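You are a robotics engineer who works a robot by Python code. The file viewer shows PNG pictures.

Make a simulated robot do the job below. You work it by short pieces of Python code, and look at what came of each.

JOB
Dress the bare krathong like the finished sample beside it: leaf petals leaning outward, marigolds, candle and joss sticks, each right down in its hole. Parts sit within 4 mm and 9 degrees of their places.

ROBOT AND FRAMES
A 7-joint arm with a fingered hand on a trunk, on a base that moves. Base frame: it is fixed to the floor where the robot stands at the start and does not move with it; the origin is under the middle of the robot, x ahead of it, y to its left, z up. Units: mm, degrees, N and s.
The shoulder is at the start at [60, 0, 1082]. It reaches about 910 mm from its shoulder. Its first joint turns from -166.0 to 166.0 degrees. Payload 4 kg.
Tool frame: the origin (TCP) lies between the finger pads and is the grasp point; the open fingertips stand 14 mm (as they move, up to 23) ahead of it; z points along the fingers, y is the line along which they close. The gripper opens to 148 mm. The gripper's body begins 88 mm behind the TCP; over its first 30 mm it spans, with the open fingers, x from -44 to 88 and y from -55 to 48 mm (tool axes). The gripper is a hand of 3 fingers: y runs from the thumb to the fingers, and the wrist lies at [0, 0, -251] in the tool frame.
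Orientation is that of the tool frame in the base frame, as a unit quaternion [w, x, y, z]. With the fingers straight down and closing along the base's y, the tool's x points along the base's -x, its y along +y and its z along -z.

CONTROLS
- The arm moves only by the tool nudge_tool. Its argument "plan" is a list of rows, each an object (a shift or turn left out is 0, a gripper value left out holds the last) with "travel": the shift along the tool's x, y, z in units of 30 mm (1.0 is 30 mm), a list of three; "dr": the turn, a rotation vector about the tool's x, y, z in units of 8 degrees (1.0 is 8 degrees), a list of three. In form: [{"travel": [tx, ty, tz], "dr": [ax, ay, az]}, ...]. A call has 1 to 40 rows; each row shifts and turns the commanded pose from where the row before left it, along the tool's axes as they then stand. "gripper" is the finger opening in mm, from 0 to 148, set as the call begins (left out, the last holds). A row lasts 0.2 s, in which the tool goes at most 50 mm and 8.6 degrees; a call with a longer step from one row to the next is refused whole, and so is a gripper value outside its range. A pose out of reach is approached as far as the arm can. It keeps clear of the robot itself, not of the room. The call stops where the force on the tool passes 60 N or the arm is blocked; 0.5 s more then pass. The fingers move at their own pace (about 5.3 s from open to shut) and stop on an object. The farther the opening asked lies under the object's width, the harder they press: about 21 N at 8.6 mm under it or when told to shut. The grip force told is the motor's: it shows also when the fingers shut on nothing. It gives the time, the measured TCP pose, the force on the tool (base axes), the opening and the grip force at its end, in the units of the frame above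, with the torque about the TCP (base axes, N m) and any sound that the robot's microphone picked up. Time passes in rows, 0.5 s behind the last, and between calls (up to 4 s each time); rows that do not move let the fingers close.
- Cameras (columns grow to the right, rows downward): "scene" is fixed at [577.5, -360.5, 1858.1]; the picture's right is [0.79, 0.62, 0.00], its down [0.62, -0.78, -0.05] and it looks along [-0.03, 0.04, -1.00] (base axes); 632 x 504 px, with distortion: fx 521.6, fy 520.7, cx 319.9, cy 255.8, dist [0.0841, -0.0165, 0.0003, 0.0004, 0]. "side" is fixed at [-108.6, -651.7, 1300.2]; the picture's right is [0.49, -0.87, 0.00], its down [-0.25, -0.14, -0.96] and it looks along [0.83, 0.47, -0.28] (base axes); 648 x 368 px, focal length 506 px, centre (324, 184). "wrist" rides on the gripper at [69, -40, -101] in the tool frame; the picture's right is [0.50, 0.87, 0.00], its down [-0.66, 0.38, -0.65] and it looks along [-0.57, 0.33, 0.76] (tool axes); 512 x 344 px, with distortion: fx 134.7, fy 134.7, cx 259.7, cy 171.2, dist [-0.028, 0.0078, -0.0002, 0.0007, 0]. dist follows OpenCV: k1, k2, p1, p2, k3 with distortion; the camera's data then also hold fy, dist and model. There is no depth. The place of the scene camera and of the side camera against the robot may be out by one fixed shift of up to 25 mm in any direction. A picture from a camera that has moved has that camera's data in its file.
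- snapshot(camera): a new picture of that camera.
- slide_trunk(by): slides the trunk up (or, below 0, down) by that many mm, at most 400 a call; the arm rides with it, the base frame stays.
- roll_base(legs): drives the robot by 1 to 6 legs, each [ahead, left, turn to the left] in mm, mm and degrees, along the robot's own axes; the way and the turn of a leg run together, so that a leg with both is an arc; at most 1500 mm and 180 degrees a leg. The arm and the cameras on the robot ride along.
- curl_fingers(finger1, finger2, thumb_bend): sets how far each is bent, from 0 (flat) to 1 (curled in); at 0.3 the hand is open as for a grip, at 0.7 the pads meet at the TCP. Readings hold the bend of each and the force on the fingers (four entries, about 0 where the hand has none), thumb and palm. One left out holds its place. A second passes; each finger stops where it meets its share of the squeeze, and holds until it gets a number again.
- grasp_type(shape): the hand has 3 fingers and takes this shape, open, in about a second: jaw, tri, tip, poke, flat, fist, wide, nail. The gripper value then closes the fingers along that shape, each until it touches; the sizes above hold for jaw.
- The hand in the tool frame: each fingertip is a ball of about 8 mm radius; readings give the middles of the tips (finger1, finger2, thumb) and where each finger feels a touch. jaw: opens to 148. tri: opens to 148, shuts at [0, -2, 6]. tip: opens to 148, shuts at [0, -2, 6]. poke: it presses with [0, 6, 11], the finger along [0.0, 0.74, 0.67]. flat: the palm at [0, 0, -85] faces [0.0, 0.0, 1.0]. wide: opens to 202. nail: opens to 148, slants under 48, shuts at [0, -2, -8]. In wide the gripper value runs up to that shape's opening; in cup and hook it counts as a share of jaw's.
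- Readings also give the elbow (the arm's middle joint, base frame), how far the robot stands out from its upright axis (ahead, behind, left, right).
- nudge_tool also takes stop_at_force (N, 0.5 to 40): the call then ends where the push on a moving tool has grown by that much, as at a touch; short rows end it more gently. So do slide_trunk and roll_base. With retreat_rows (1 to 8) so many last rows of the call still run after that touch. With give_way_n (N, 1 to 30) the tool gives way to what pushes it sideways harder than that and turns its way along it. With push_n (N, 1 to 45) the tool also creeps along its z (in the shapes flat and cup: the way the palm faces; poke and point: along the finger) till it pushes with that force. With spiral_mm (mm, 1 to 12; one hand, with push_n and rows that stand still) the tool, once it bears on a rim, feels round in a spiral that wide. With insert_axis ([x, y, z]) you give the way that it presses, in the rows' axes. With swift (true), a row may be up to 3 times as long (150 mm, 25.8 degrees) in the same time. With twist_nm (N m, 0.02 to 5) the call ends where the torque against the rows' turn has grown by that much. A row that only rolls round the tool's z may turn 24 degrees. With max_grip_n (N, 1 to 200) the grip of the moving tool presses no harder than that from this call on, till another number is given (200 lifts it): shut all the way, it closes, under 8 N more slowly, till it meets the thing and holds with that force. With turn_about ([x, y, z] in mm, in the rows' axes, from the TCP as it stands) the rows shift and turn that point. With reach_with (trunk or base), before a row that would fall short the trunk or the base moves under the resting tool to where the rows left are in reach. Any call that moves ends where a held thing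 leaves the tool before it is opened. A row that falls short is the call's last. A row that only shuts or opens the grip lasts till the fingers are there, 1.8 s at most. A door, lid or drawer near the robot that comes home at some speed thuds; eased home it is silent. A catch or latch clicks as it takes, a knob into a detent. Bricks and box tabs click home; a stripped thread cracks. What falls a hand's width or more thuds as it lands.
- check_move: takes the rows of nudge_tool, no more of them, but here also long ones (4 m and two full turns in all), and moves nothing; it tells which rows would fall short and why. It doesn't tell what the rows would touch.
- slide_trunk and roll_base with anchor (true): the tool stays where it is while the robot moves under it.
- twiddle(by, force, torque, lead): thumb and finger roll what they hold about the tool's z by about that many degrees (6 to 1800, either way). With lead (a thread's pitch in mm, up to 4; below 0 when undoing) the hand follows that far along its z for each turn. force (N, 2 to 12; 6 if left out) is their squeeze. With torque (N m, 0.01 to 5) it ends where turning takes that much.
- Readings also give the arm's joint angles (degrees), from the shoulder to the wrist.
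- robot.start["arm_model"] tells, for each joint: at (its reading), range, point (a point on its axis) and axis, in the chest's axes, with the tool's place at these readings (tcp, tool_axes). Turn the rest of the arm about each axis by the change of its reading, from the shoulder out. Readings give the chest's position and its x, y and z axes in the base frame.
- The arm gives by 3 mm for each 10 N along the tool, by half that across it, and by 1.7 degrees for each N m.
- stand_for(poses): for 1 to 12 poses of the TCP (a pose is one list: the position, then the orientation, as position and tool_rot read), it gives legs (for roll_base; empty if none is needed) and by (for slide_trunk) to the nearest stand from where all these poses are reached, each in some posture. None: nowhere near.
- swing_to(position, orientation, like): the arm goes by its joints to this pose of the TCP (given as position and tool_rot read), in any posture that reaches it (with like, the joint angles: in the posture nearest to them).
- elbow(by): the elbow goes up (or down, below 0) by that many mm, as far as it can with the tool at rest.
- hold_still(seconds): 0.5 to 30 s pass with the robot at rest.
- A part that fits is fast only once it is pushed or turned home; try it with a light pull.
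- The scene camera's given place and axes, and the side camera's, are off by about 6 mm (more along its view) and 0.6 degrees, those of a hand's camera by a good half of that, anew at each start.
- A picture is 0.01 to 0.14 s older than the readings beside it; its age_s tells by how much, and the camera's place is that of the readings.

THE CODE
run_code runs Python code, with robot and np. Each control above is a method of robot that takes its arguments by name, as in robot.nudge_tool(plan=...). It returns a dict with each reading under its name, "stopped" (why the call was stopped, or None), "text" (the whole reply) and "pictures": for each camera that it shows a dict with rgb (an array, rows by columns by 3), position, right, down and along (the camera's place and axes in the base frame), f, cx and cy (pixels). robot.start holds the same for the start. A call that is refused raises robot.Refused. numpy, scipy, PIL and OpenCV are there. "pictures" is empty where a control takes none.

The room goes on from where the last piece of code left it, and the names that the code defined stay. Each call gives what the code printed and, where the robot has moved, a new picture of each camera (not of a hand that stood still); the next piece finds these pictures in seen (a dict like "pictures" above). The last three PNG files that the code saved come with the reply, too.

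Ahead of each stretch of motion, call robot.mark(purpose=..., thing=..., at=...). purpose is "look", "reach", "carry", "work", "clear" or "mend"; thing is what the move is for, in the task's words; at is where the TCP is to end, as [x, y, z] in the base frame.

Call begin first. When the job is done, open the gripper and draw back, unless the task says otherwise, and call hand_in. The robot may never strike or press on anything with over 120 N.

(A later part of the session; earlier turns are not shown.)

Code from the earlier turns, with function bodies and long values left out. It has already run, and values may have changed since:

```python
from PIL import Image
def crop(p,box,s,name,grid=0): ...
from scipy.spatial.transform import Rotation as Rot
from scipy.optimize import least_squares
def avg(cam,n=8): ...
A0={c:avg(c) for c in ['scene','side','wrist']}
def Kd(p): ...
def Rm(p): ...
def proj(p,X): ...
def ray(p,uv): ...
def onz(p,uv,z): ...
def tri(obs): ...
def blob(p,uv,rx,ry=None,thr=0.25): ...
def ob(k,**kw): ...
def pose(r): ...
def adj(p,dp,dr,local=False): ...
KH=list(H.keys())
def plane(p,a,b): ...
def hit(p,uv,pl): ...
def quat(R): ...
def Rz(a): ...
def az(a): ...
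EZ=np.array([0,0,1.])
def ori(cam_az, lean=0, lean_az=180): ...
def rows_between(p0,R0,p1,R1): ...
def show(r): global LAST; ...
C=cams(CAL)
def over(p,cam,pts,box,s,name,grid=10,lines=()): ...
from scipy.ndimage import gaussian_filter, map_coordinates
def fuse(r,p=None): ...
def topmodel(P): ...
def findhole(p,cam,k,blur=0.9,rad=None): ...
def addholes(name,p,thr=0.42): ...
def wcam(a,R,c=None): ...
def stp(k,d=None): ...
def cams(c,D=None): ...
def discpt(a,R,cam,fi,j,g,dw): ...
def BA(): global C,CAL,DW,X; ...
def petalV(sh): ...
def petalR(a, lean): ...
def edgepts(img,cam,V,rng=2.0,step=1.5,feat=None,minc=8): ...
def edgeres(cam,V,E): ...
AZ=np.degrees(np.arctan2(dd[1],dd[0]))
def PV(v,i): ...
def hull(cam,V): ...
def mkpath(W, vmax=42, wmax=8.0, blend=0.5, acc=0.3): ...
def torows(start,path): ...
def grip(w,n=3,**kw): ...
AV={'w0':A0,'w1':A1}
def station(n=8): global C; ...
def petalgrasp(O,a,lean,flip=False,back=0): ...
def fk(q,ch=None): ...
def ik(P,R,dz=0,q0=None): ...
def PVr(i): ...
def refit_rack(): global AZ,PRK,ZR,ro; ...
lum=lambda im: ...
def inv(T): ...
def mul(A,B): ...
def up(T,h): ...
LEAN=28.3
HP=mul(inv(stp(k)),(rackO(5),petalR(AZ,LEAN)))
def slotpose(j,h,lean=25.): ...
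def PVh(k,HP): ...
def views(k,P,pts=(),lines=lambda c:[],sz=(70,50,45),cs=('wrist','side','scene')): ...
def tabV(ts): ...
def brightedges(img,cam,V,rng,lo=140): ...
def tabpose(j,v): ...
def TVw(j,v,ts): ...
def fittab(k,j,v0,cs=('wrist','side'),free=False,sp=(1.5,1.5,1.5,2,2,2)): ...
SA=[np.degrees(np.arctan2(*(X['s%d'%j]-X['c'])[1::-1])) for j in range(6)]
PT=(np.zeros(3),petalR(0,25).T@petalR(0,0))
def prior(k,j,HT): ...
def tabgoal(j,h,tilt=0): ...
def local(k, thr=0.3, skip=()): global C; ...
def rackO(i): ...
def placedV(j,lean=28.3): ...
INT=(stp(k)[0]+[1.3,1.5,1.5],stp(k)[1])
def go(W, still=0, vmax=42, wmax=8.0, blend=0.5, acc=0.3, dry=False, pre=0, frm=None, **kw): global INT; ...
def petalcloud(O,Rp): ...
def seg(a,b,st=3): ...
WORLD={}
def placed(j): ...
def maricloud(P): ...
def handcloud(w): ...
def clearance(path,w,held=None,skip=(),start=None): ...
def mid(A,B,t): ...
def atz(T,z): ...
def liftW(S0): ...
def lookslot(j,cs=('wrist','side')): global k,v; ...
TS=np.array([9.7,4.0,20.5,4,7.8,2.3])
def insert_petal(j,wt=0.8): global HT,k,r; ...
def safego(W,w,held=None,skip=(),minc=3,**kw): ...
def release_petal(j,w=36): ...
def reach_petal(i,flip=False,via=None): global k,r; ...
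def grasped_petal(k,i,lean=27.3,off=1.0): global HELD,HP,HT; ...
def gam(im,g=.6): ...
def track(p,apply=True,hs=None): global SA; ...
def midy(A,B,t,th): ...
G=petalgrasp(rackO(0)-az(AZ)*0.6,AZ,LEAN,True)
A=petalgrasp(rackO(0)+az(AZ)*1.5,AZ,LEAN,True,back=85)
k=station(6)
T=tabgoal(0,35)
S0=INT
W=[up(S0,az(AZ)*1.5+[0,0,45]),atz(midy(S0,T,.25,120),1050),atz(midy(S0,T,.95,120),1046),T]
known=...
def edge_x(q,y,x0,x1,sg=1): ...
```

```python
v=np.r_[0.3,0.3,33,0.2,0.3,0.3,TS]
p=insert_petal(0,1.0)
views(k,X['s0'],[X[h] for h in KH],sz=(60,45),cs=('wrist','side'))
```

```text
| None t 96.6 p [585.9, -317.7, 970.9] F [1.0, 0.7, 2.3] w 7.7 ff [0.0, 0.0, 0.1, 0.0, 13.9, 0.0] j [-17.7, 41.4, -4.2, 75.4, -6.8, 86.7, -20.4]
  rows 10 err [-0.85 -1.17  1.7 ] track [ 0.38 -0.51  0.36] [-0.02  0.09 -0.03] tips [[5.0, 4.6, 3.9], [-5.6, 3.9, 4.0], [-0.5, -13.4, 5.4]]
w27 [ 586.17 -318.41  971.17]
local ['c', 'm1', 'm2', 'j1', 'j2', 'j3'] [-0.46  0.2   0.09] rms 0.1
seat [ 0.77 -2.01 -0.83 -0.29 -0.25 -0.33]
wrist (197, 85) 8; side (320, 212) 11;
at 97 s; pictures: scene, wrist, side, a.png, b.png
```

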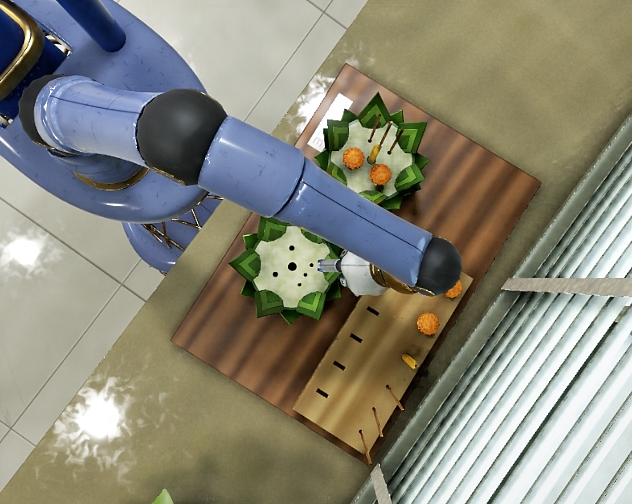

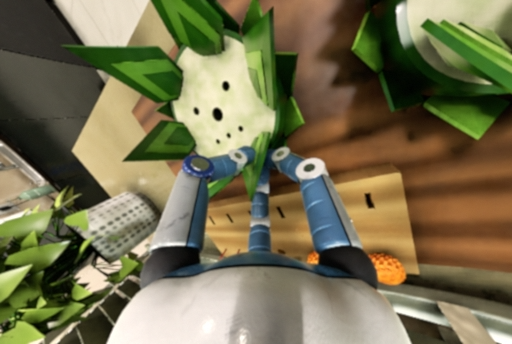

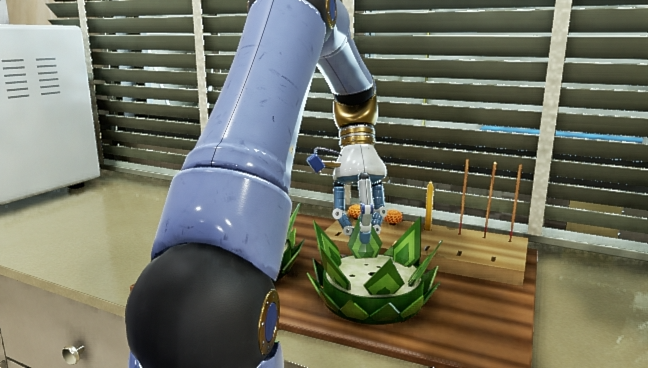

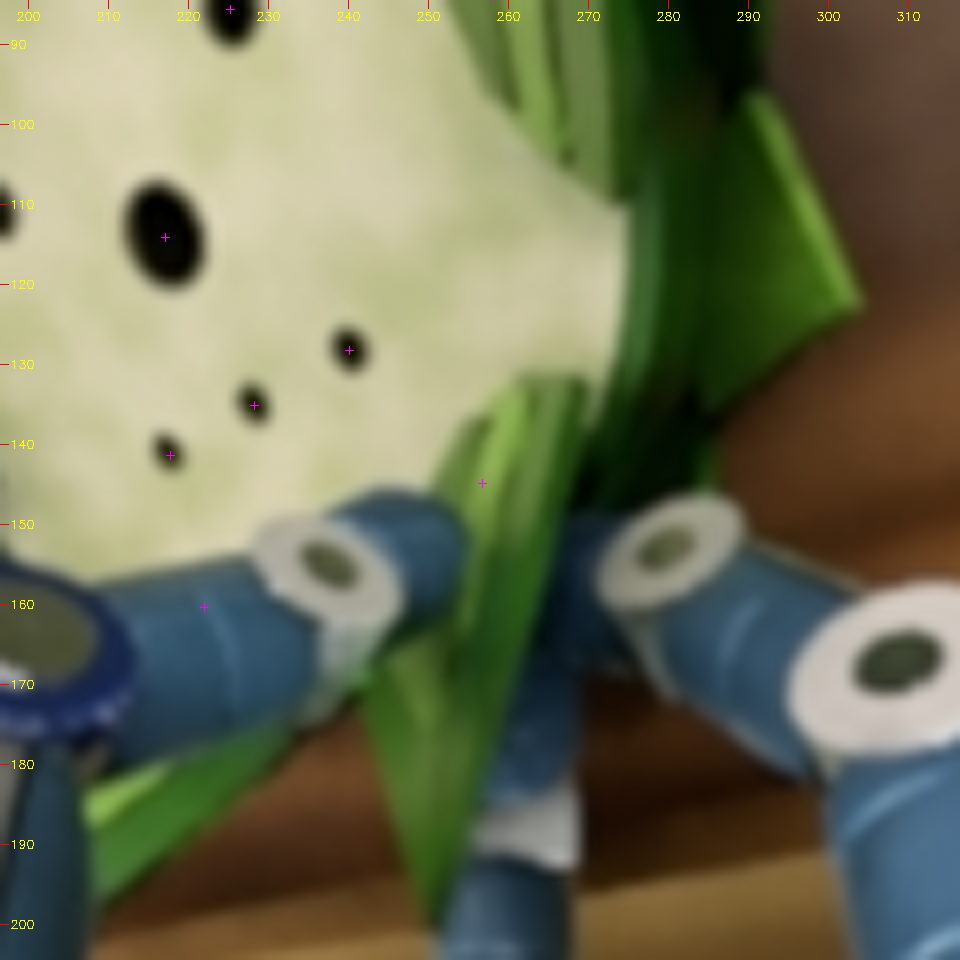

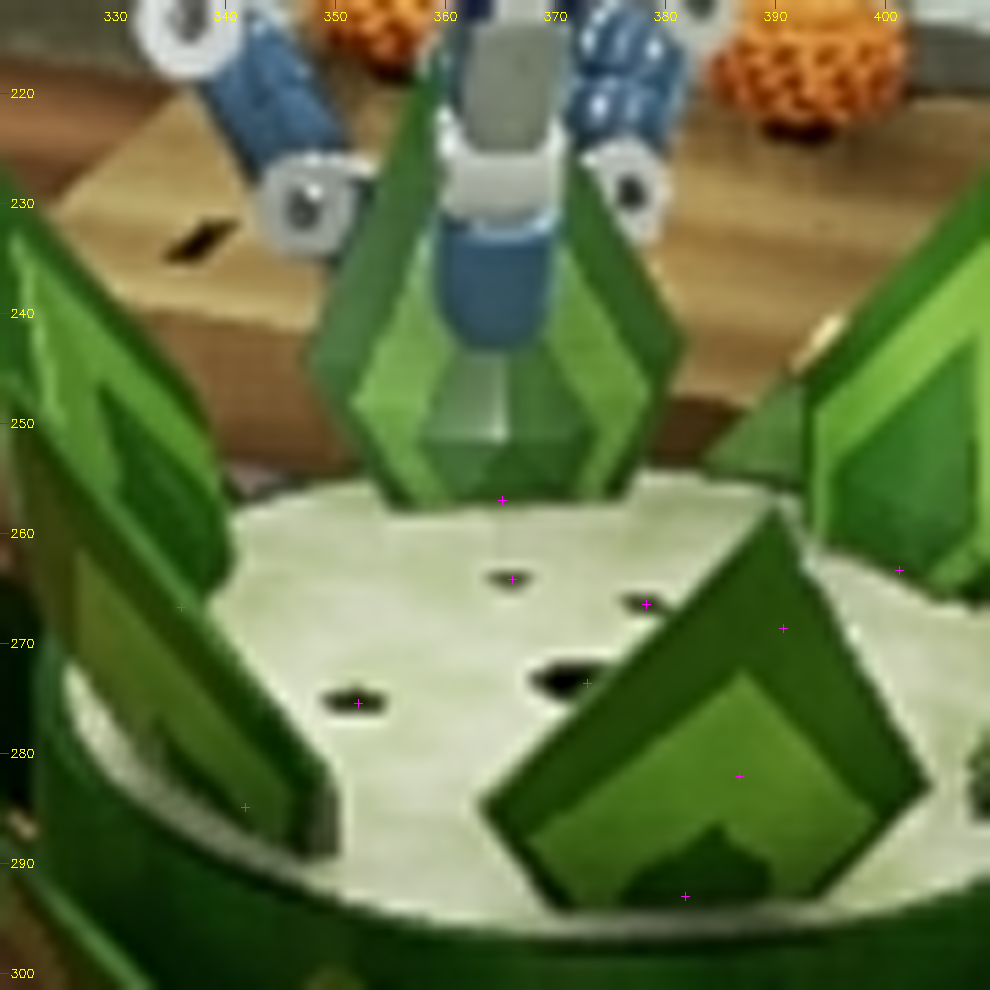

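```python
placed(0)
def ellV(P,a,c,R=np.eye(3)):
    ph=np.radians(np.arange(-80,81,10));th=np.radians(np.arange(0,360,12))
    return P+np.array([[a*np.cos(p)*np.cos(t),a*np.cos(p)*np.sin(t),c*np.sin(p)] for p in ph for t in th]+[[0,0,c],[0,0,-c]])@R.T
def ellrim(cam,P,a,c,R=np.eye(3),n=48):
    S=R@np.diag([a,a,c]);o=np.linalg.solve(S,cam['position']-P);d=np.linalg.norm(o);e=o/d
    u=np.cross(e,[.3,.5,.81]);u/=np.linalg.norm(u);w=np.cross(e,u);t=np.linspace(0,2*np.pi,n+1)
    return P+(e/d+np.sqrt(1-1/d**2)*(np.outer(np.cos(t),u)+np.outer(np.sin(t),w)))@S.T
def orange(im):
    f=im.astype(float);return 255*(f[...,0]-f[...,1])/(f[...,0]+25)
def rimedges(img,cam,P,a,c,R=np.eye(3),rng=3,feat=orange,minc=6):
    U=proj(cam,ellrim(cam,P,a,c,R))[:-1];T=np.roll(U,-1,0)-np.roll(U,1,0);N=np.c_[T[:,1],-T[:,0]];N/=np.linalg.norm(N,axis=1)[:,None];N*=np.sign(((U-U.mean(0))*N).sum(1))[:,None]
    F=feat(img);ss=np.arange(-rng-.5,rng+.51,.125);out=[]
    for i,(q,n) in enumerate(zip(U,N)):
        Q=q+ss[:,None]*n;v=map_coordinates(F,[Q[:,1],Q[:,0]],order=1);g=v[:-8]-v[8:];m=np.argmax(g)
        if g[m]<minc or m in(0,len(g)-1): continue
        w=np.clip(g-.5*g[m],0,None)*(np.abs(np.arange(len(g))-m)<14);out.append((i,n,q+n*(w*ss[4:-4]).sum()/w.sum()))
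    return out
def rimres(cam,P,a,c,E,R=np.eye(3)):
    if not E: return np.zeros(0)
    U=proj(cam,ellrim(cam,P,a,c,R));i,n,q=[np.array(z) for z in zip(*E)];return ((U[i]-q)*n).sum(1)
MF={}
for m in ('MA','MB'):
    VS=[(A0['scene']['rgb'],C['scene']),(A0['side']['rgb'],C['side'])]+[(AV[q]['wrist']['rgb'],C[q]) for q in ('w14','w15','w18','w24','w25')]
    x=np.r_[X[m],19.5,14.5]
    for it in range(4):
        E=[rimedges(im,c,x[:3],x[3],x[4]) for im,c in VS]
        x=least_squares(lambda x:np.concatenate([rimres(c,x[:3],x[3],x[4],e)/.5 for (im,c),e in zip(VS,E)]),x,loss='cauchy').x
    print(m,X[m],x,[(len(e),rimres(c,x[:3],x[3],x[4],e).std().round(2)) for (im,c),e in zip(VS,E)]);MF[m]=x
MAZ={h:np.degrees(np.arctan2(*(X[h]-X['c'])[1::-1])) for h in ('m1','m2')};print(MAZ,[np.linalg.norm(X[h]-X['c']) for h in MAZ])
def marigrasp(P,a,lean,dz=0):
    R=ori(a,lean,a);return P+EZ*dz-R[:,2]*6,R
for h,a in (('m1',SA[1]+30+180),('m2',SA[3]+30+180)):
    for lean in (0,8,12,16,20):
        T=marigrasp(X[h]+[0,0,15.4],a,lean)
        for w in (36,46): print(h,lean,w,end=' ');clearance([T],w,start=up(T,60))
for lean in (8,12,16):
    T=marigrasp(X['MA'],180,lean);print(lean,ik(*up(T,50)),end=' ');clearance([T],52,start=up(T,60),skip=('MA',))
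    T=marigrasp(X['MB'],160,lean);print(lean,ik(*up(T,50)),end=' ');clearance([T],52,start=up(T,60),skip=('MB',))
    print(ik(*marigrasp(X['m1']+[0,0,15.4],SA[1]+210,lean)))
```

```text
MA [ 759.31 -222.17  941.49] [ 760.27 -221.3   941.08   18.99   14.92] [(48, np.float64(0.72)), (46, np.float64(0.89)), (48, np.float64(0.95)), (36, np.float64(0.63)), (48, np.float64(0.99)), (48, np.float64(0.73)), (48, np.float64(0.93))]
MB [ 767.28 -296.72  941.97] [ 768.37 -295.61  941.18   19.55   15.38] [(48, np.float64(0.76)), (47, np.float64(0.77)), (48, np.float64(1.03)), (48, np.float64(0.71)), (48, np.float64(0.65)), (47, np.float64(1.03)), (48, np.float64(0.95))]
{'m1': np.float64(130.28989518039364), 'm2': np.float64(-117.37868352610755)} [np.float64(32.26863310365551), np.float64(32.285548169394644)]
m1 0 36 clear 1 {'top': (7.4, 0.8), 'p3': (22.3, 0.8), 'p2': (0.6, 0.8), 'p1': (3.8, 0.8)}
m1 0 46 clear 1 {'top': (7.4, 0.8), 'p3': (18.5, 0.8), 'p2': (-1.5, 0.8), 'p1': (1.7, 0.8), 'p0': (22.3, 0.8)}
m1 8 36 clear 1 {'top': (5.5, 0.8), 'p3': (21.0, 0.8), 'p2': (4.7, 0.8), 'p1': (6.9, 0.8), 'p0': (24.8, 0.8)}
m1 8 46 clear 1 {'top': (5.2, 0.8), 'p3': (17.1, 0.8), 'p2': (1.6, 0.8), 'p1': (4.2, 0.8), 'p0': (20.7, 0.8)}
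m1 12 36 clear 1 {'top': (4.5, 0.8), 'p3': (20.4, 0.8), 'p2': (6.5, 0.8), 'p1': (8.4, 0.8), 'p0': (24.0, 0.8)}
m1 12 46 clear 1 {'top': (4.1, 0.8), 'p3': (16.2, 0.8), 'p2': (3.2, 0.8), 'p1': (5.5, 0.8), 'p0': (20.0, 0.8)}
m1 16 36 clear 1 {'top': (3.6, 0.8), 'p3': (19.6, 0.8), 'p2': (7.7, 0.8), 'p1': (9.7, 0.8), 'p0': (23.3, 0.8)}
m1 16 46 clear 1 {'top': (3.0, 0.8), 'p3': (15.5, 0.8), 'p2': (4.6, 0.8), 'p1': (6.7, 0.8), 'p0': (19.2, 0.8)}
m1 20 36 clear 1 {'top': (2.7, 0.8), 'p3': (18.6, 0.8), 'p2': (9.1, 0.8), 'p1': (11.0, 0.8), 'p0': (22.2, 0.8)}
m1 20 46 clear 1 {'top': (1.9, 0.8), 'p3': (14.6, 0.8), 'p2': (6.2, 0.8), 'p1': (8.2, 0.8), 'p0': (18.3, 0.8)}
m2 0 36 clear 1 {'p4': (4.0, 0.8), 'top': (7.4, 0.8), 'p3': (0.6, 0.8), 'p2': (22.5, 0.8)}
m2 0 46 clear 1 {'p4': (1.9, 0.8), 'top': (7.4, 0.8), 'p3': (-1.6, 0.8), 'p5': (22.3, 0.8), 'p2': (18.7, 0.8)}
m2 8 36 clear 1 {'p4': (7.0, 0.8), 'top': (5.5, 0.8), 'p3': (4.6, 0.8), 'p5': (24.9, 0.8), 'p2': (21.2, 0.8)}
m2 8 46 clear 1 {'p4': (4.3, 0.8), 'top': (5.3, 0.8), 'p3': (1.5, 0.8), 'p5': (20.8, 0.8), 'p2': (17.2, 0.8)}
m2 12 36 clear 1 {'p4': (8.5, 0.8), 'top': (4.6, 0.8), 'p3': (6.3, 0.8), 'p5': (24.1, 0.8), 'p2': (20.5, 0.8)}
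m2 12 46 clear 1 {'p4': (5.7, 0.8), 'top': (4.2, 0.8), 'p3': (3.1, 0.8), 'p5': (20.0, 0.8), 'p2': (16.4, 0.8)}
m2 16 36 clear 1 {'p4': (9.8, 0.8), 'top': (3.7, 0.8), 'p3': (7.6, 0.8), 'p5': (23.4, 0.8), 'p2': (19.8, 0.8)}
m2 16 46 clear 1 {'p4': (6.9, 0.8), 'top': (3.1, 0.8), 'p3': (4.5, 0.8), 'p5': (19.2, 0.8), 'p2': (15.6, 0.8)}
m2 20 36 clear 1 {'p4': (11.0, 0.8), 'top': (2.8, 0.8), 'p3': (9.0, 0.8), 'p5': (22.2, 0.8), 'p2': (18.7, 0.8)}
m2 20 46 clear 1 {'p4': (8.3, 0.8), 'top': (2.0, 0.8), 'p3': (6.1, 0.8), 'p5': (18.4, 0.8), 'p2': (14.8, 0.8)}
8 (array([-17.,  52.,   0.,  46.,  -2.,  74., -43.]), 636) clear 1 {'MB': (19.1, 0.8), 'blind': (7.3, 0.0)}
8 (array([-11.,  51.,   0.,  49.,  -4.,  73., -28.]), 631) clear 1 {'MA': (0.4, 0.8), 'blind': (7.3, 0.0)}
(array([ -4.,  15.,   0., 116.,   8.,  53., 172.]), 410)
12 (array([-17.,  48.,   0.,  55.,  -4.,  65., -42.]), 618) clear 1 {'MB': (19.2, 0.8), 'blind': (11.1, 0.0)}
12 (array([-12.,  47.,   0.,  57.,  -7.,  66., -26.]), 616) clear 1 {'MA': (-0.5, 0.8), 'blind': (10.8, 0.0)}
(array([ -2.,  17.,  -0., 115.,  12.,  56., 168.]), 419)
16 (array([-18.,  44.,   0.,  63.,  -6.,  58., -40.]), 601) clear 1 {'MB': (19.3, 0.8), 'blind': (15.2, 0.0)}
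16 (array([-12.,  44.,   0.,  63., -10.,  60., -24.]), 600) clear 1 {'MA': (-1.4, 0.8), 'blind': (14.5, 0.0)}
(array([ -0.,  19.,  -0., 113.,  15.,  59., 164.]), 427)
at 97 s; pictures: none, as the robot has not moved
```

```python
release_petal(0)
PM={m:(X[m]+MF[m][:3])/2 for m in MF}
G=marigrasp(PM['MA'],180,12,dz=0.5)
robot.mark(purpose='reach',thing='marigold',at=G[0].tolist())
W=[atz(mid(INT,G,.2),1048),up(G,[-8,0,70]),up(G,8)]
r=safego(W,52,minc=2,vmax=28,blend=.4,gripper=52)
k=station();print(stp(k)[0]-up(G,8)[0]);track(AV[k]['scene'])
views(k,PM['MA'],[],lambda c:[ellrim(c,PM['MA'],19.2,15)],sz=(60,40,50))
```

```text
clear 5 {'top': (21.5, 0.0), 'p1': (24.5, 0.0)}
| None t 99.6 p [608.9, -298.8, 1029.5] F [-0.8, 0.2, -0.5] w 34.6 ff [0.1, 0.0, 0.1, 0.1, 0.0, 0.0] j [-18.2, 44.1, -3.8, 59.6, -6.6, 99.8, -21.0]
  rows 8 err [-0.77  0.66  0.1 ] track [-0.77  0.66  0.1 ] [-0.07 -0.02 -0.01] tips [[21.6, 12.7, 6.2], [-22.0, 12.6, 5.5], [0.0, -26.5, 6.2]]
clear 11 {'MA': (6.3, 10.8), 'MB': (21.5, 10.8), 'p0': (24.6, 1.0), 'blind': (10.6, 10.8)}
| None t 102.3 p [760.8, -222.6, 955.8] F [-0.3, 1.0, -0.2] w 49.9 ff [0.1, 0.0, 0.0, 0.0, 0.0, 0.1] j [-15.4, 50.0, 3.5, 58.8, -7.2, 60.1, -39.6]
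  rows 11 err [ 2.26 -0.87  0.15] track [ 2.26 -0.87  0.15] [-0.18  0.18 -0.19] tips [[29.8, 17.1, 6.3], [-28.3, 16.8, 6.0], [-0.5, -33.7, 5.8]]
w28 [ 760.74 -223.24  955.77]
[ 2.2  -1.51  0.12]
krathong shift [-0.06  0.03  0.01] ['c', 'm1', 'm2', 'j1', 'j2', 'j3'] rms 0.06
wrist (200, 93) 8; side (317, 171) 12; scene (401, 236) 10;
at 102 s; pictures: scene, wrist, side, a.png, b.png, c.png
```

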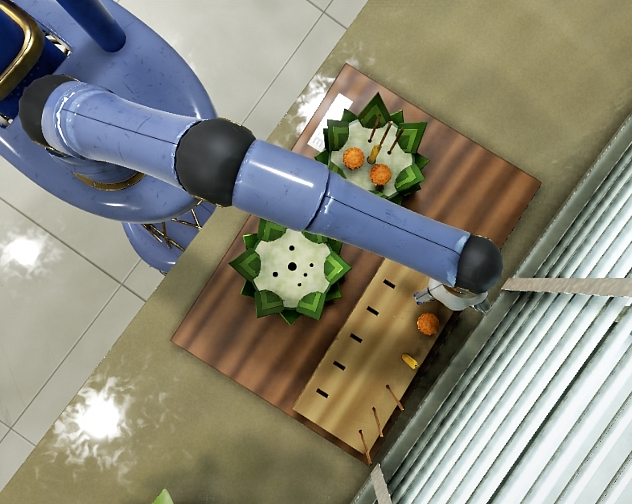

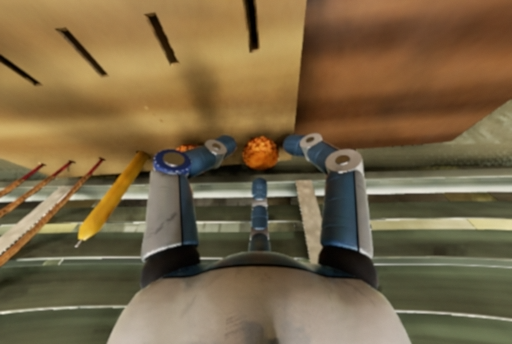

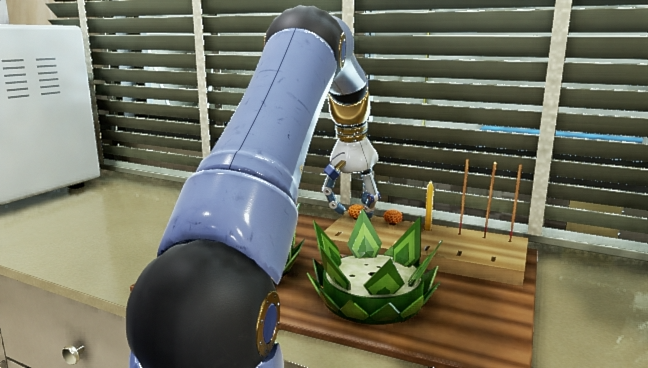

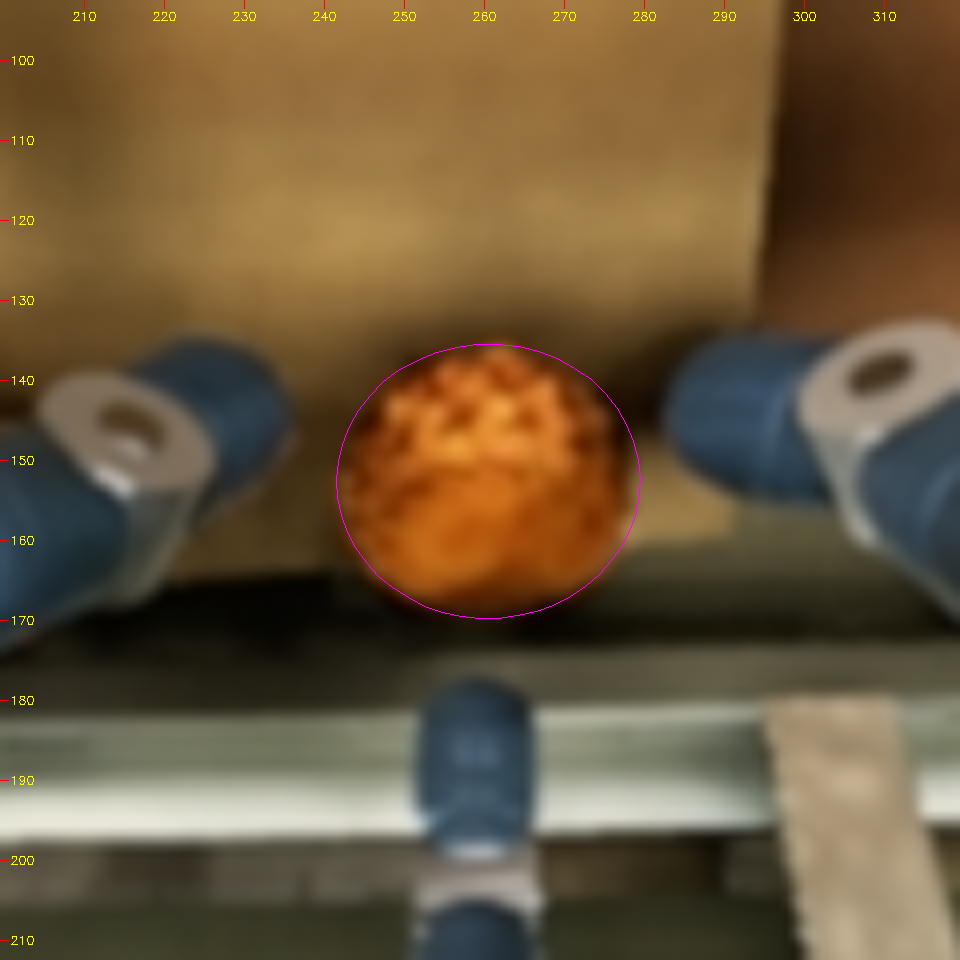

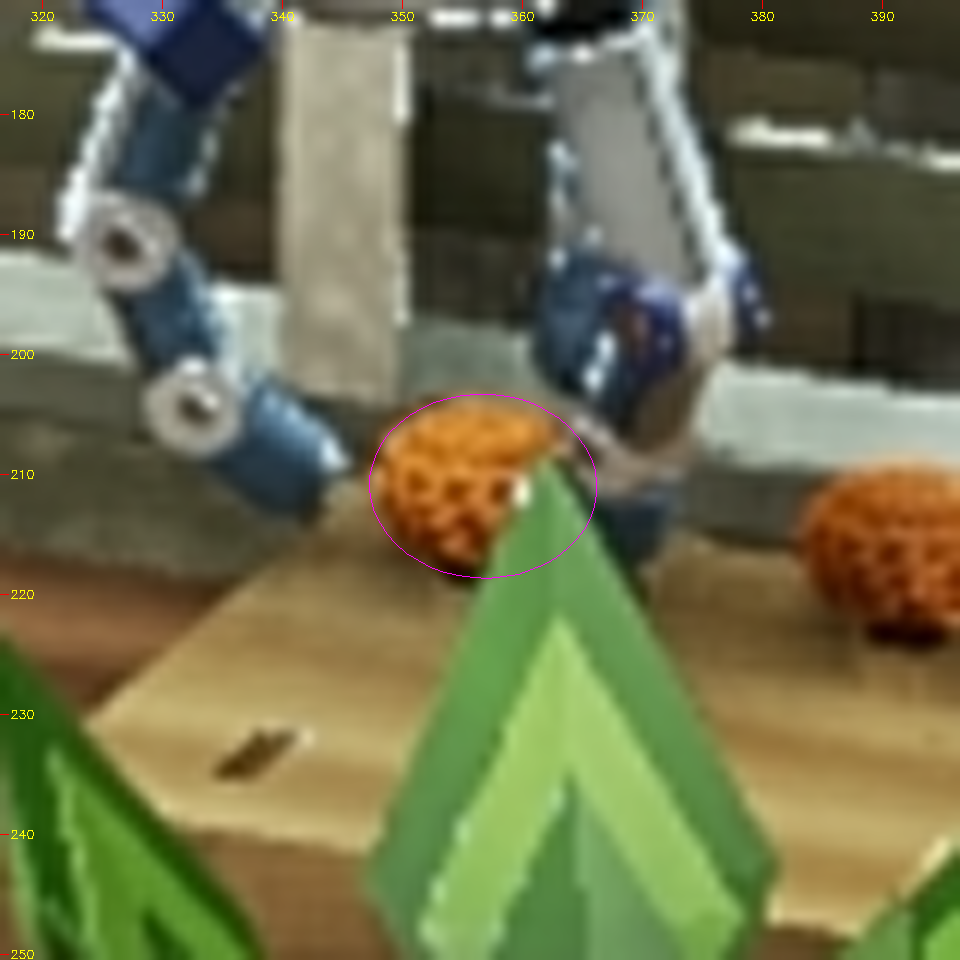

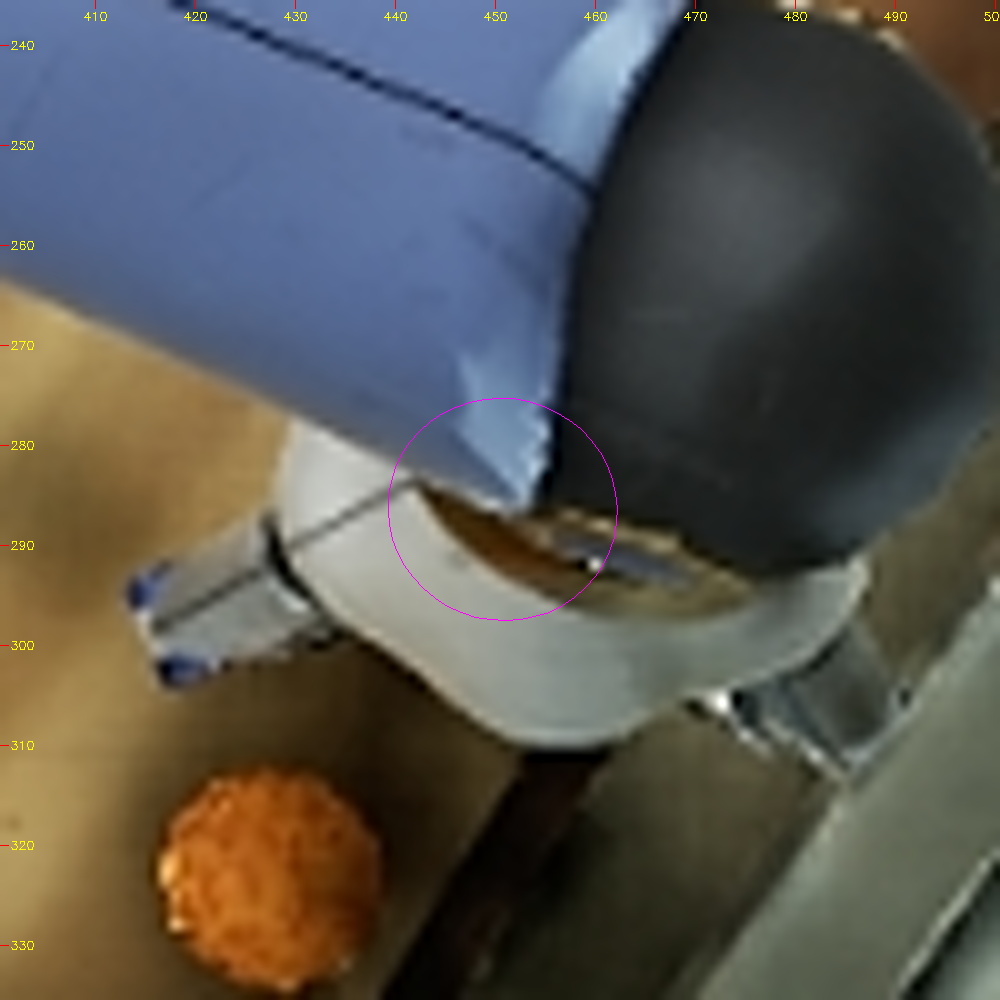

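```python
PM['MA']=PM['MA']+[-.2,-.4,0]
G=marigrasp(PM['MA'],180,12,dz=-0.3)
r=go([G],frm=stp(k),vmax=10,acc=.5)
r=grip(0,n=4,max_grip_n=10)
k=station();print(stp(k)[0]-G[0],r.get('touch'))
views(k,PM['MA'],[],lambda c:[ellrim(c,PM['MA'],19,14.5)],sz=(50,30),cs=('wrist','side'))
```

```text
| None t 103.0 p [755.5, -220.9, 947.1] F [-0.1, -0.5, -0.5] w 49.9 ff [0.0, 0.0, 0.1, 0.1, 0.1, 0.1] j [-15.6, 49.9, 3.4, 60.8, -7.4, 58.2, -39.1]
  rows 2 err [-2.84  1.23  0.25] track [-0.99 -0.15  0.34] [-0.31  0.25 -0.23] tips [[29.8, 17.1, 6.3], [-28.3, 16.8, 6.0], [-0.5, -33.7, 5.8]]
| None t 105.0 p [755.9, -220.9, 947.1] F [0.6, -0.2, 0.0] w 27.4 ff [6.6, 7.5, 0.0, 0.0, 7.4, 0.0] j [-15.6, 49.9, 3.4, 60.8, -7.4, 58.2, -39.1]
  tips [[18.8, 11.1, 5.6], [-20.6, 11.3, 5.8], [-0.2, -20.9, 5.7]]
w29 [ 756.65 -221.52  946.54]
[-1.69  0.62 -0.31] [[15.0, 8.1, 5.2], [-15.1, 10.0, 6.5], [-1.0, -16.2, 5.2]]
wrist (208, 113) 10; side (327, 181) 16;
at 105 s; pictures: scene, wrist, side, a.png, b.png
```

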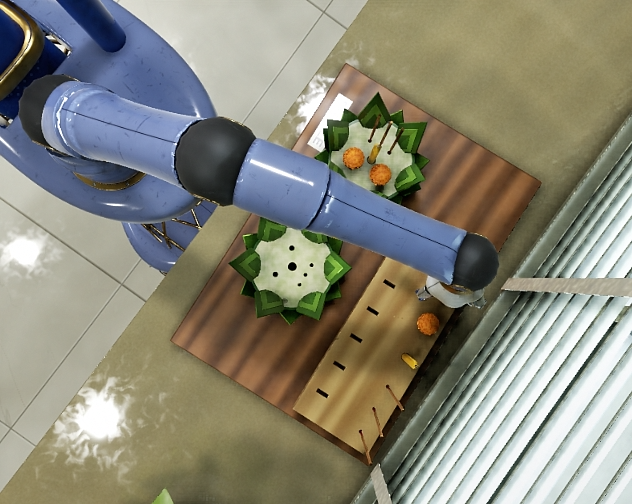

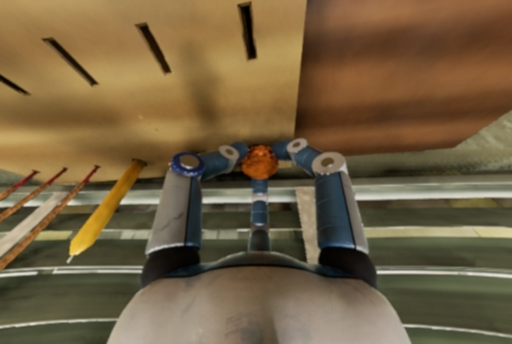

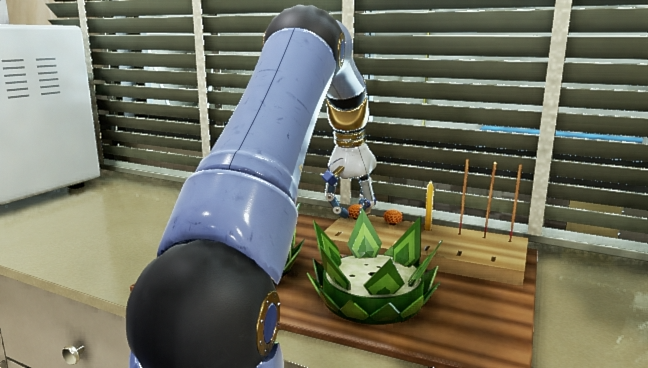

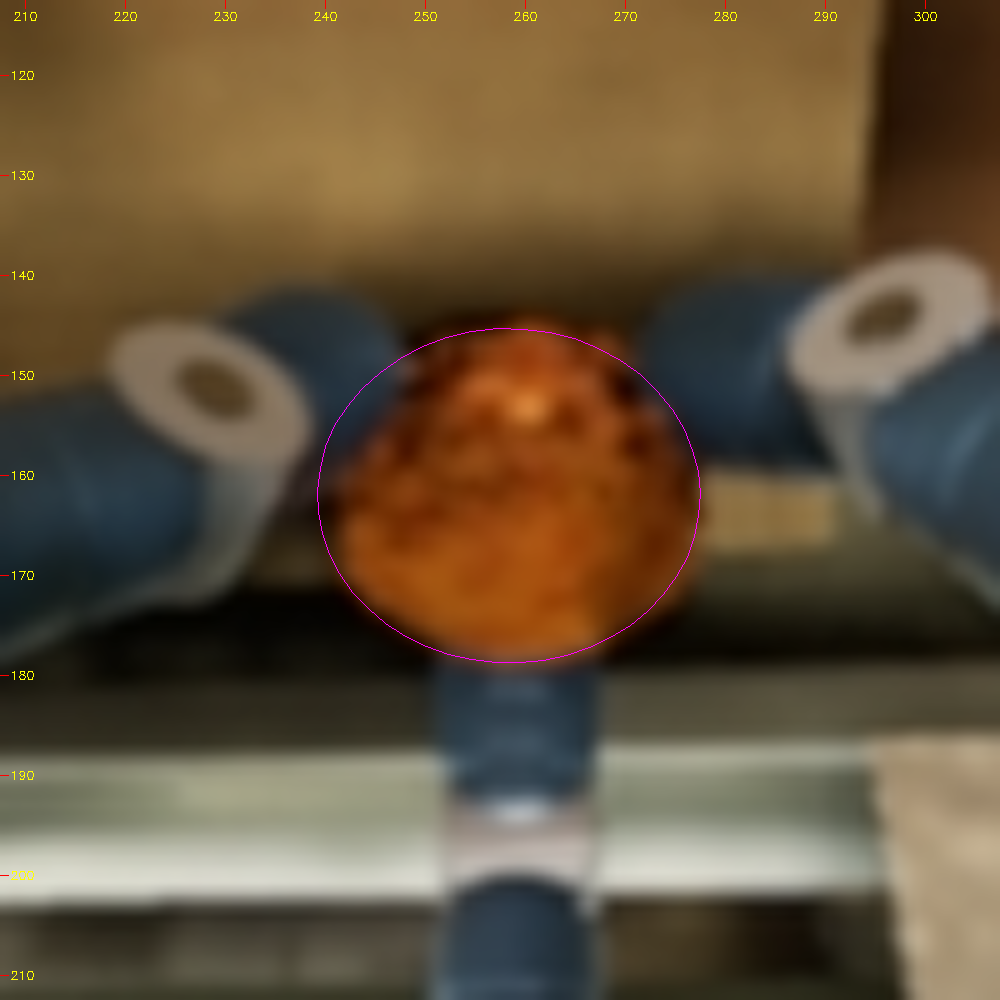

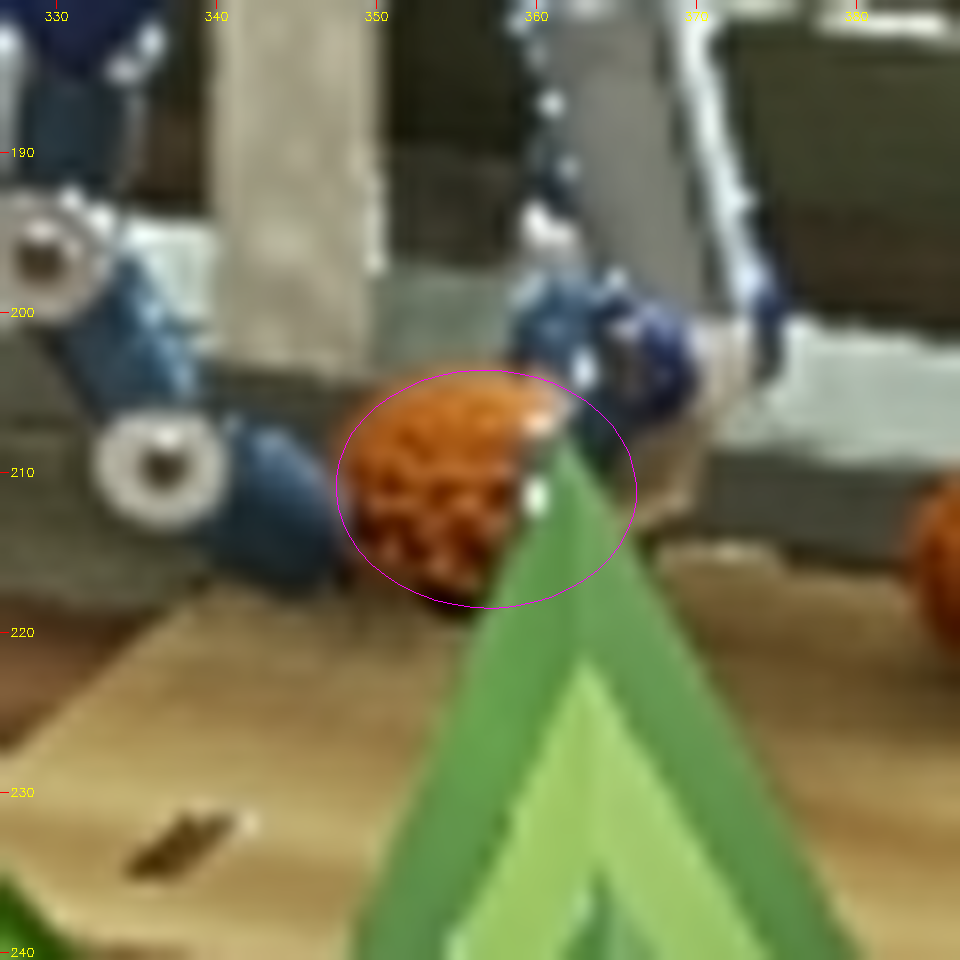

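```python
def grasped_mari(k,m):
    global HM,HELD
    HM=mul(inv(stp(k)),(PM[m],np.eye(3)));WORLD.pop(m,None)
    HELD=(np.r_[HM[0]+ellV(np.zeros(3),16,12)[::3]@HM[1].T,HM[0]+seg([0,0,0],[0,0,-34])@HM[1].T],3)
def holegoal(h,z,yaw): return mul((X[h]+[0,0,z],Rz(yaw)),inv(HM))
grasped_mari(k,'MA');YW=SA[3]+30+1.5;print(YW)
T=holegoal('m2',82,YW);S0=INT
W=[up(S0,55),atz(midy(S0,T,.3,YW),1074),atz(midy(S0,T,.93,YW),1074),T]
robot.mark(purpose='carry',thing='marigold',at=holegoal('m2',15.4,YW)[0].tolist())
r=safego(W,28,HELD,vmax=30,still=1,wmax=8.4)
SK=['s%d'%i for i in range(6)]
k=station();local(k,skip=SK)
def marilines(k):
    M=mul(stp(k),HM);return lambda c:[ellrim(c,M[0],19,14.5,M[1]),np.array([M[0]-M[1][:,2]*15,M[0]-M[1][:,2]*35])]
views(k,mul(stp(k),HM)[0]-[0,0,20],[X[h] for h in KH[:6]],marilines(k),sz=(50,35,45))
```

```text
-112.14392314052034
clear 19 {'blind': (19.8, 0.0)}
| None t 109.2 p [509.8, -392.0, 1025.9] F [-0.1, 1.1, 0.5] w 27.5 ff [6.7, 7.7, 0.0, 0.0, 7.3, 0.1] j [-26.3, 11.8, -20.9, 109.8, -7.1, 64.7, 61.2]
  rows 20 err [-0.4  -0.67 -0.5 ] track [-0.4  -0.67 -0.5 ] [-0.02 -0.27 -0.17] tips [[18.8, 11.1, 5.6], [-20.6, 11.3, 5.8], [-0.2, -20.9, 5.7]]
w30 [ 510.15 -392.91 1025.85]
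local ['c', 'm1', 'm2', 'j1', 'j2', 'j3'] [0.05 0.34 0.05] rms 0.14
wrist (208, 99) 10; side (354, 208) 14; scene (226, 229) 11;
at 109 s; pictures: scene, wrist, side, a.png, b.png, c.png
```

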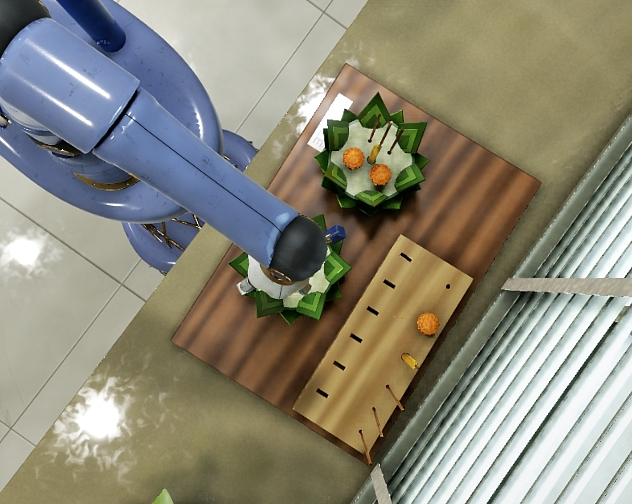

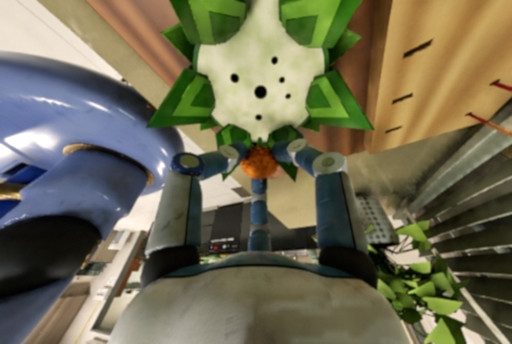

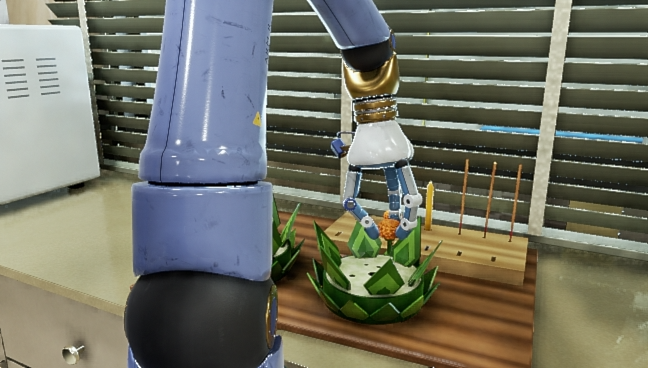

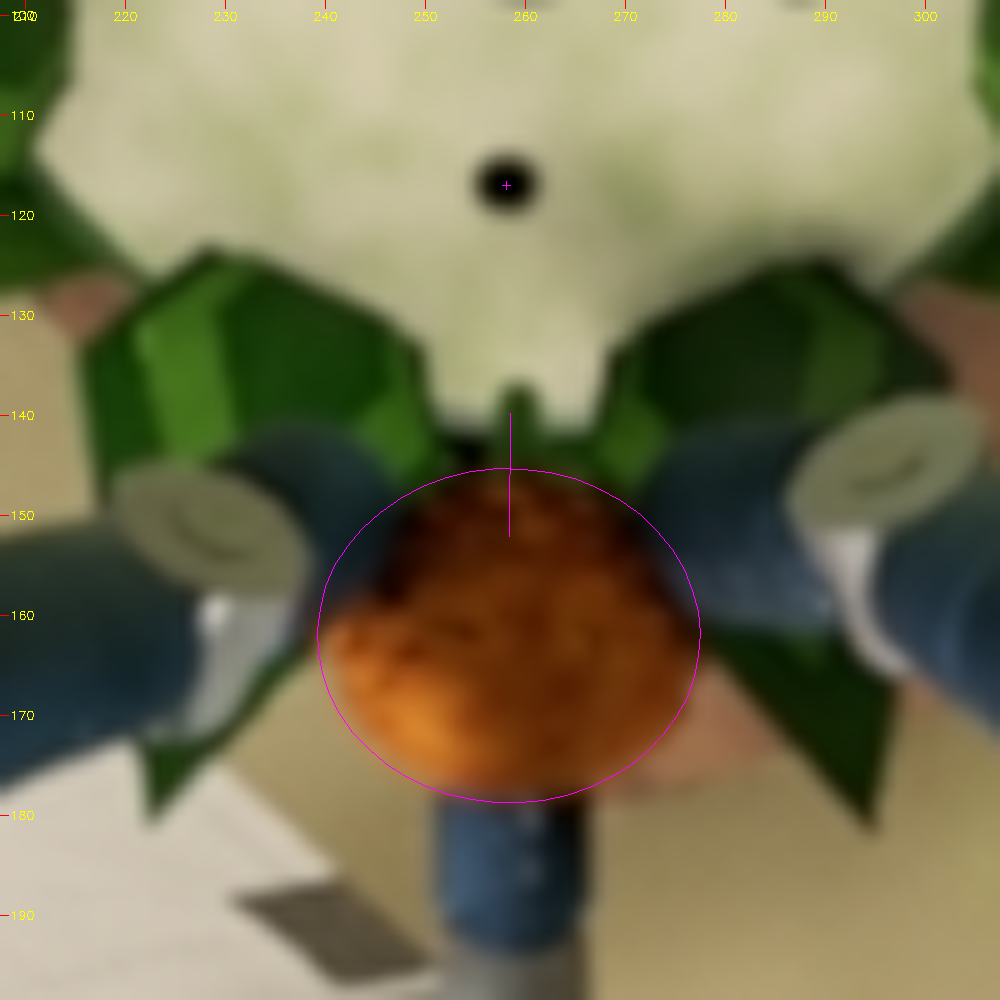

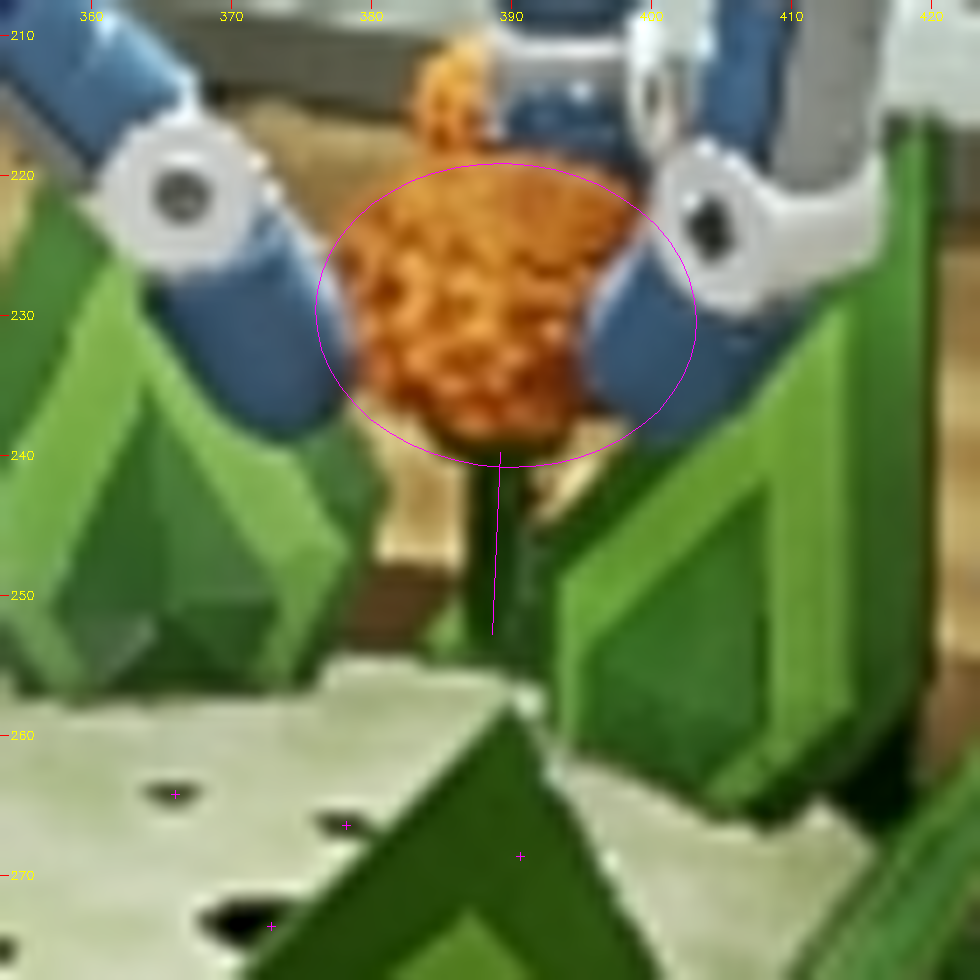

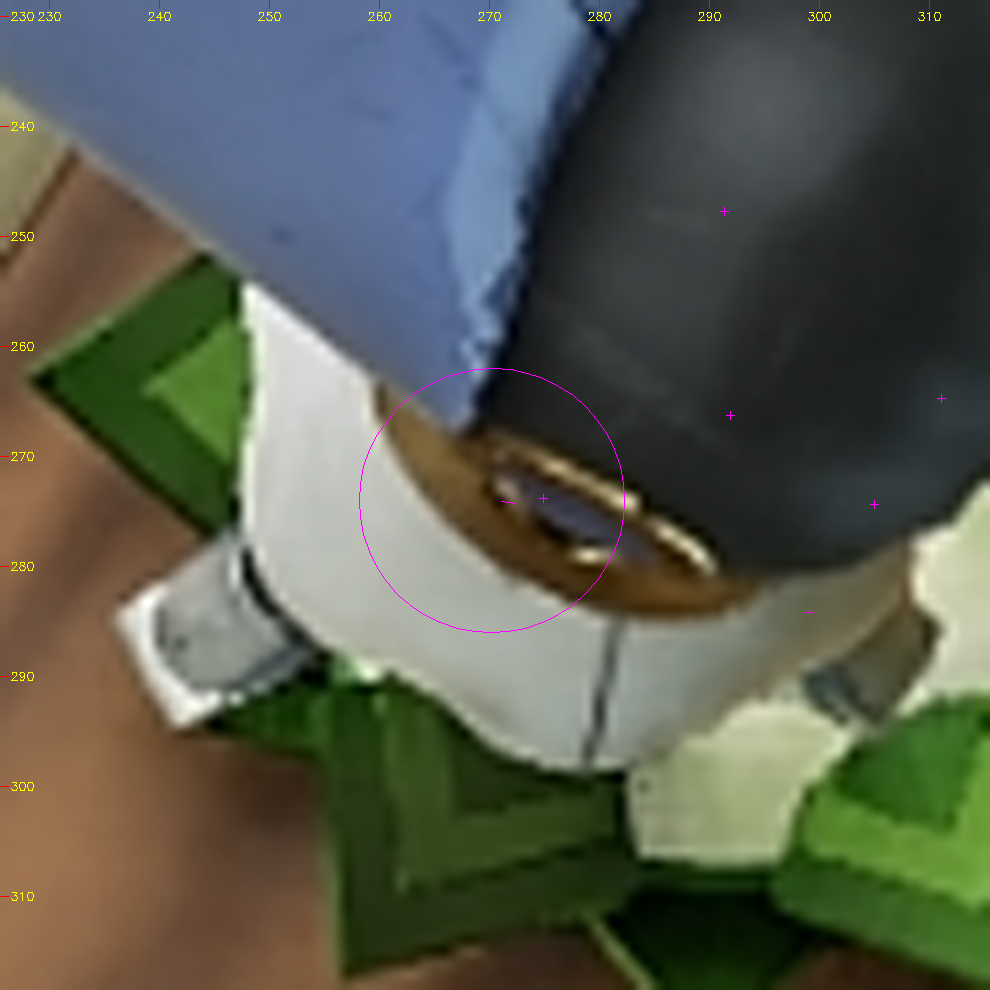

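```python
M=mul(stp(k),HM);tip,e_=tri([(C[k],(259.3,138.3)),(C['side'],(388.7,253.5))]);print(tip-X['m2'],e_,M[0]-X['m2'],M[0]-M[1][:,2]*36-X['m2'])
def frameZ(z,R):
    z=z/np.linalg.norm(z);ax=np.cross(R[:,2],z);return Rot.from_rotvec(ax/(np.linalg.norm(ax)+1e-12)*np.arcsin(np.linalg.norm(ax))).as_matrix()@R
d=tip-(M[0]-M[1][:,2]*36);d[2]=0
HM=mul(inv(stp(k)),(M[0]+d*.8,M[1]))
assert np.linalg.norm(d)<2.5
r=safego([holegoal('m2',44,YW)],28,HELD,frm=stp(k),vmax=14)
k=station();local(k,skip=SK+['m2']);print(mul(stp(k),HM)[0]-X['m2'])
views(k,mul(stp(k),HM)[0]-[0,0,30],[X['m2'],X['m2']+[0,0,8]],marilines(k),sz=(30,35),cs=('wrist','side'))
```

```text
[ 1.36 -0.84 44.82] [0.03 0.03] [ 0.02 -1.24 81.49] [ 0.21 -1.25 45.49]
clear 5 {'top': (7.1, 4.8), 'p3': (23.0, 4.8)}
| None t 110.6 p [509.3, -389.9, 986.6] F [0.0, -0.5, -0.8] w 27.5 ff [6.5, 7.6, 0.1, 0.1, 7.4, 0.0] j [-25.7, 15.1, -20.4, 113.1, -5.8, 58.6, 61.1]
  rows 5 err [ 0.01  1.76 -1.81] track [ 0.24  0.62 -2.24] [ 0.37 -0.26 -0.02] tips [[18.8, 11.1, 5.6], [-20.6, 11.3, 5.8], [-0.2, -20.9, 5.7]]
w31 [ 508.93 -390.76  986.45]
local ['c', 'm1', 'j1', 'j2', 'j3'] [-0.4   0.48  0.33] rms 0.17
[-0.78  1.42 42.36]
wrist (229, 112) 16; side (351, 239) 14;
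at 111 s; pictures: scene, wrist, side, a.png, b.png
```

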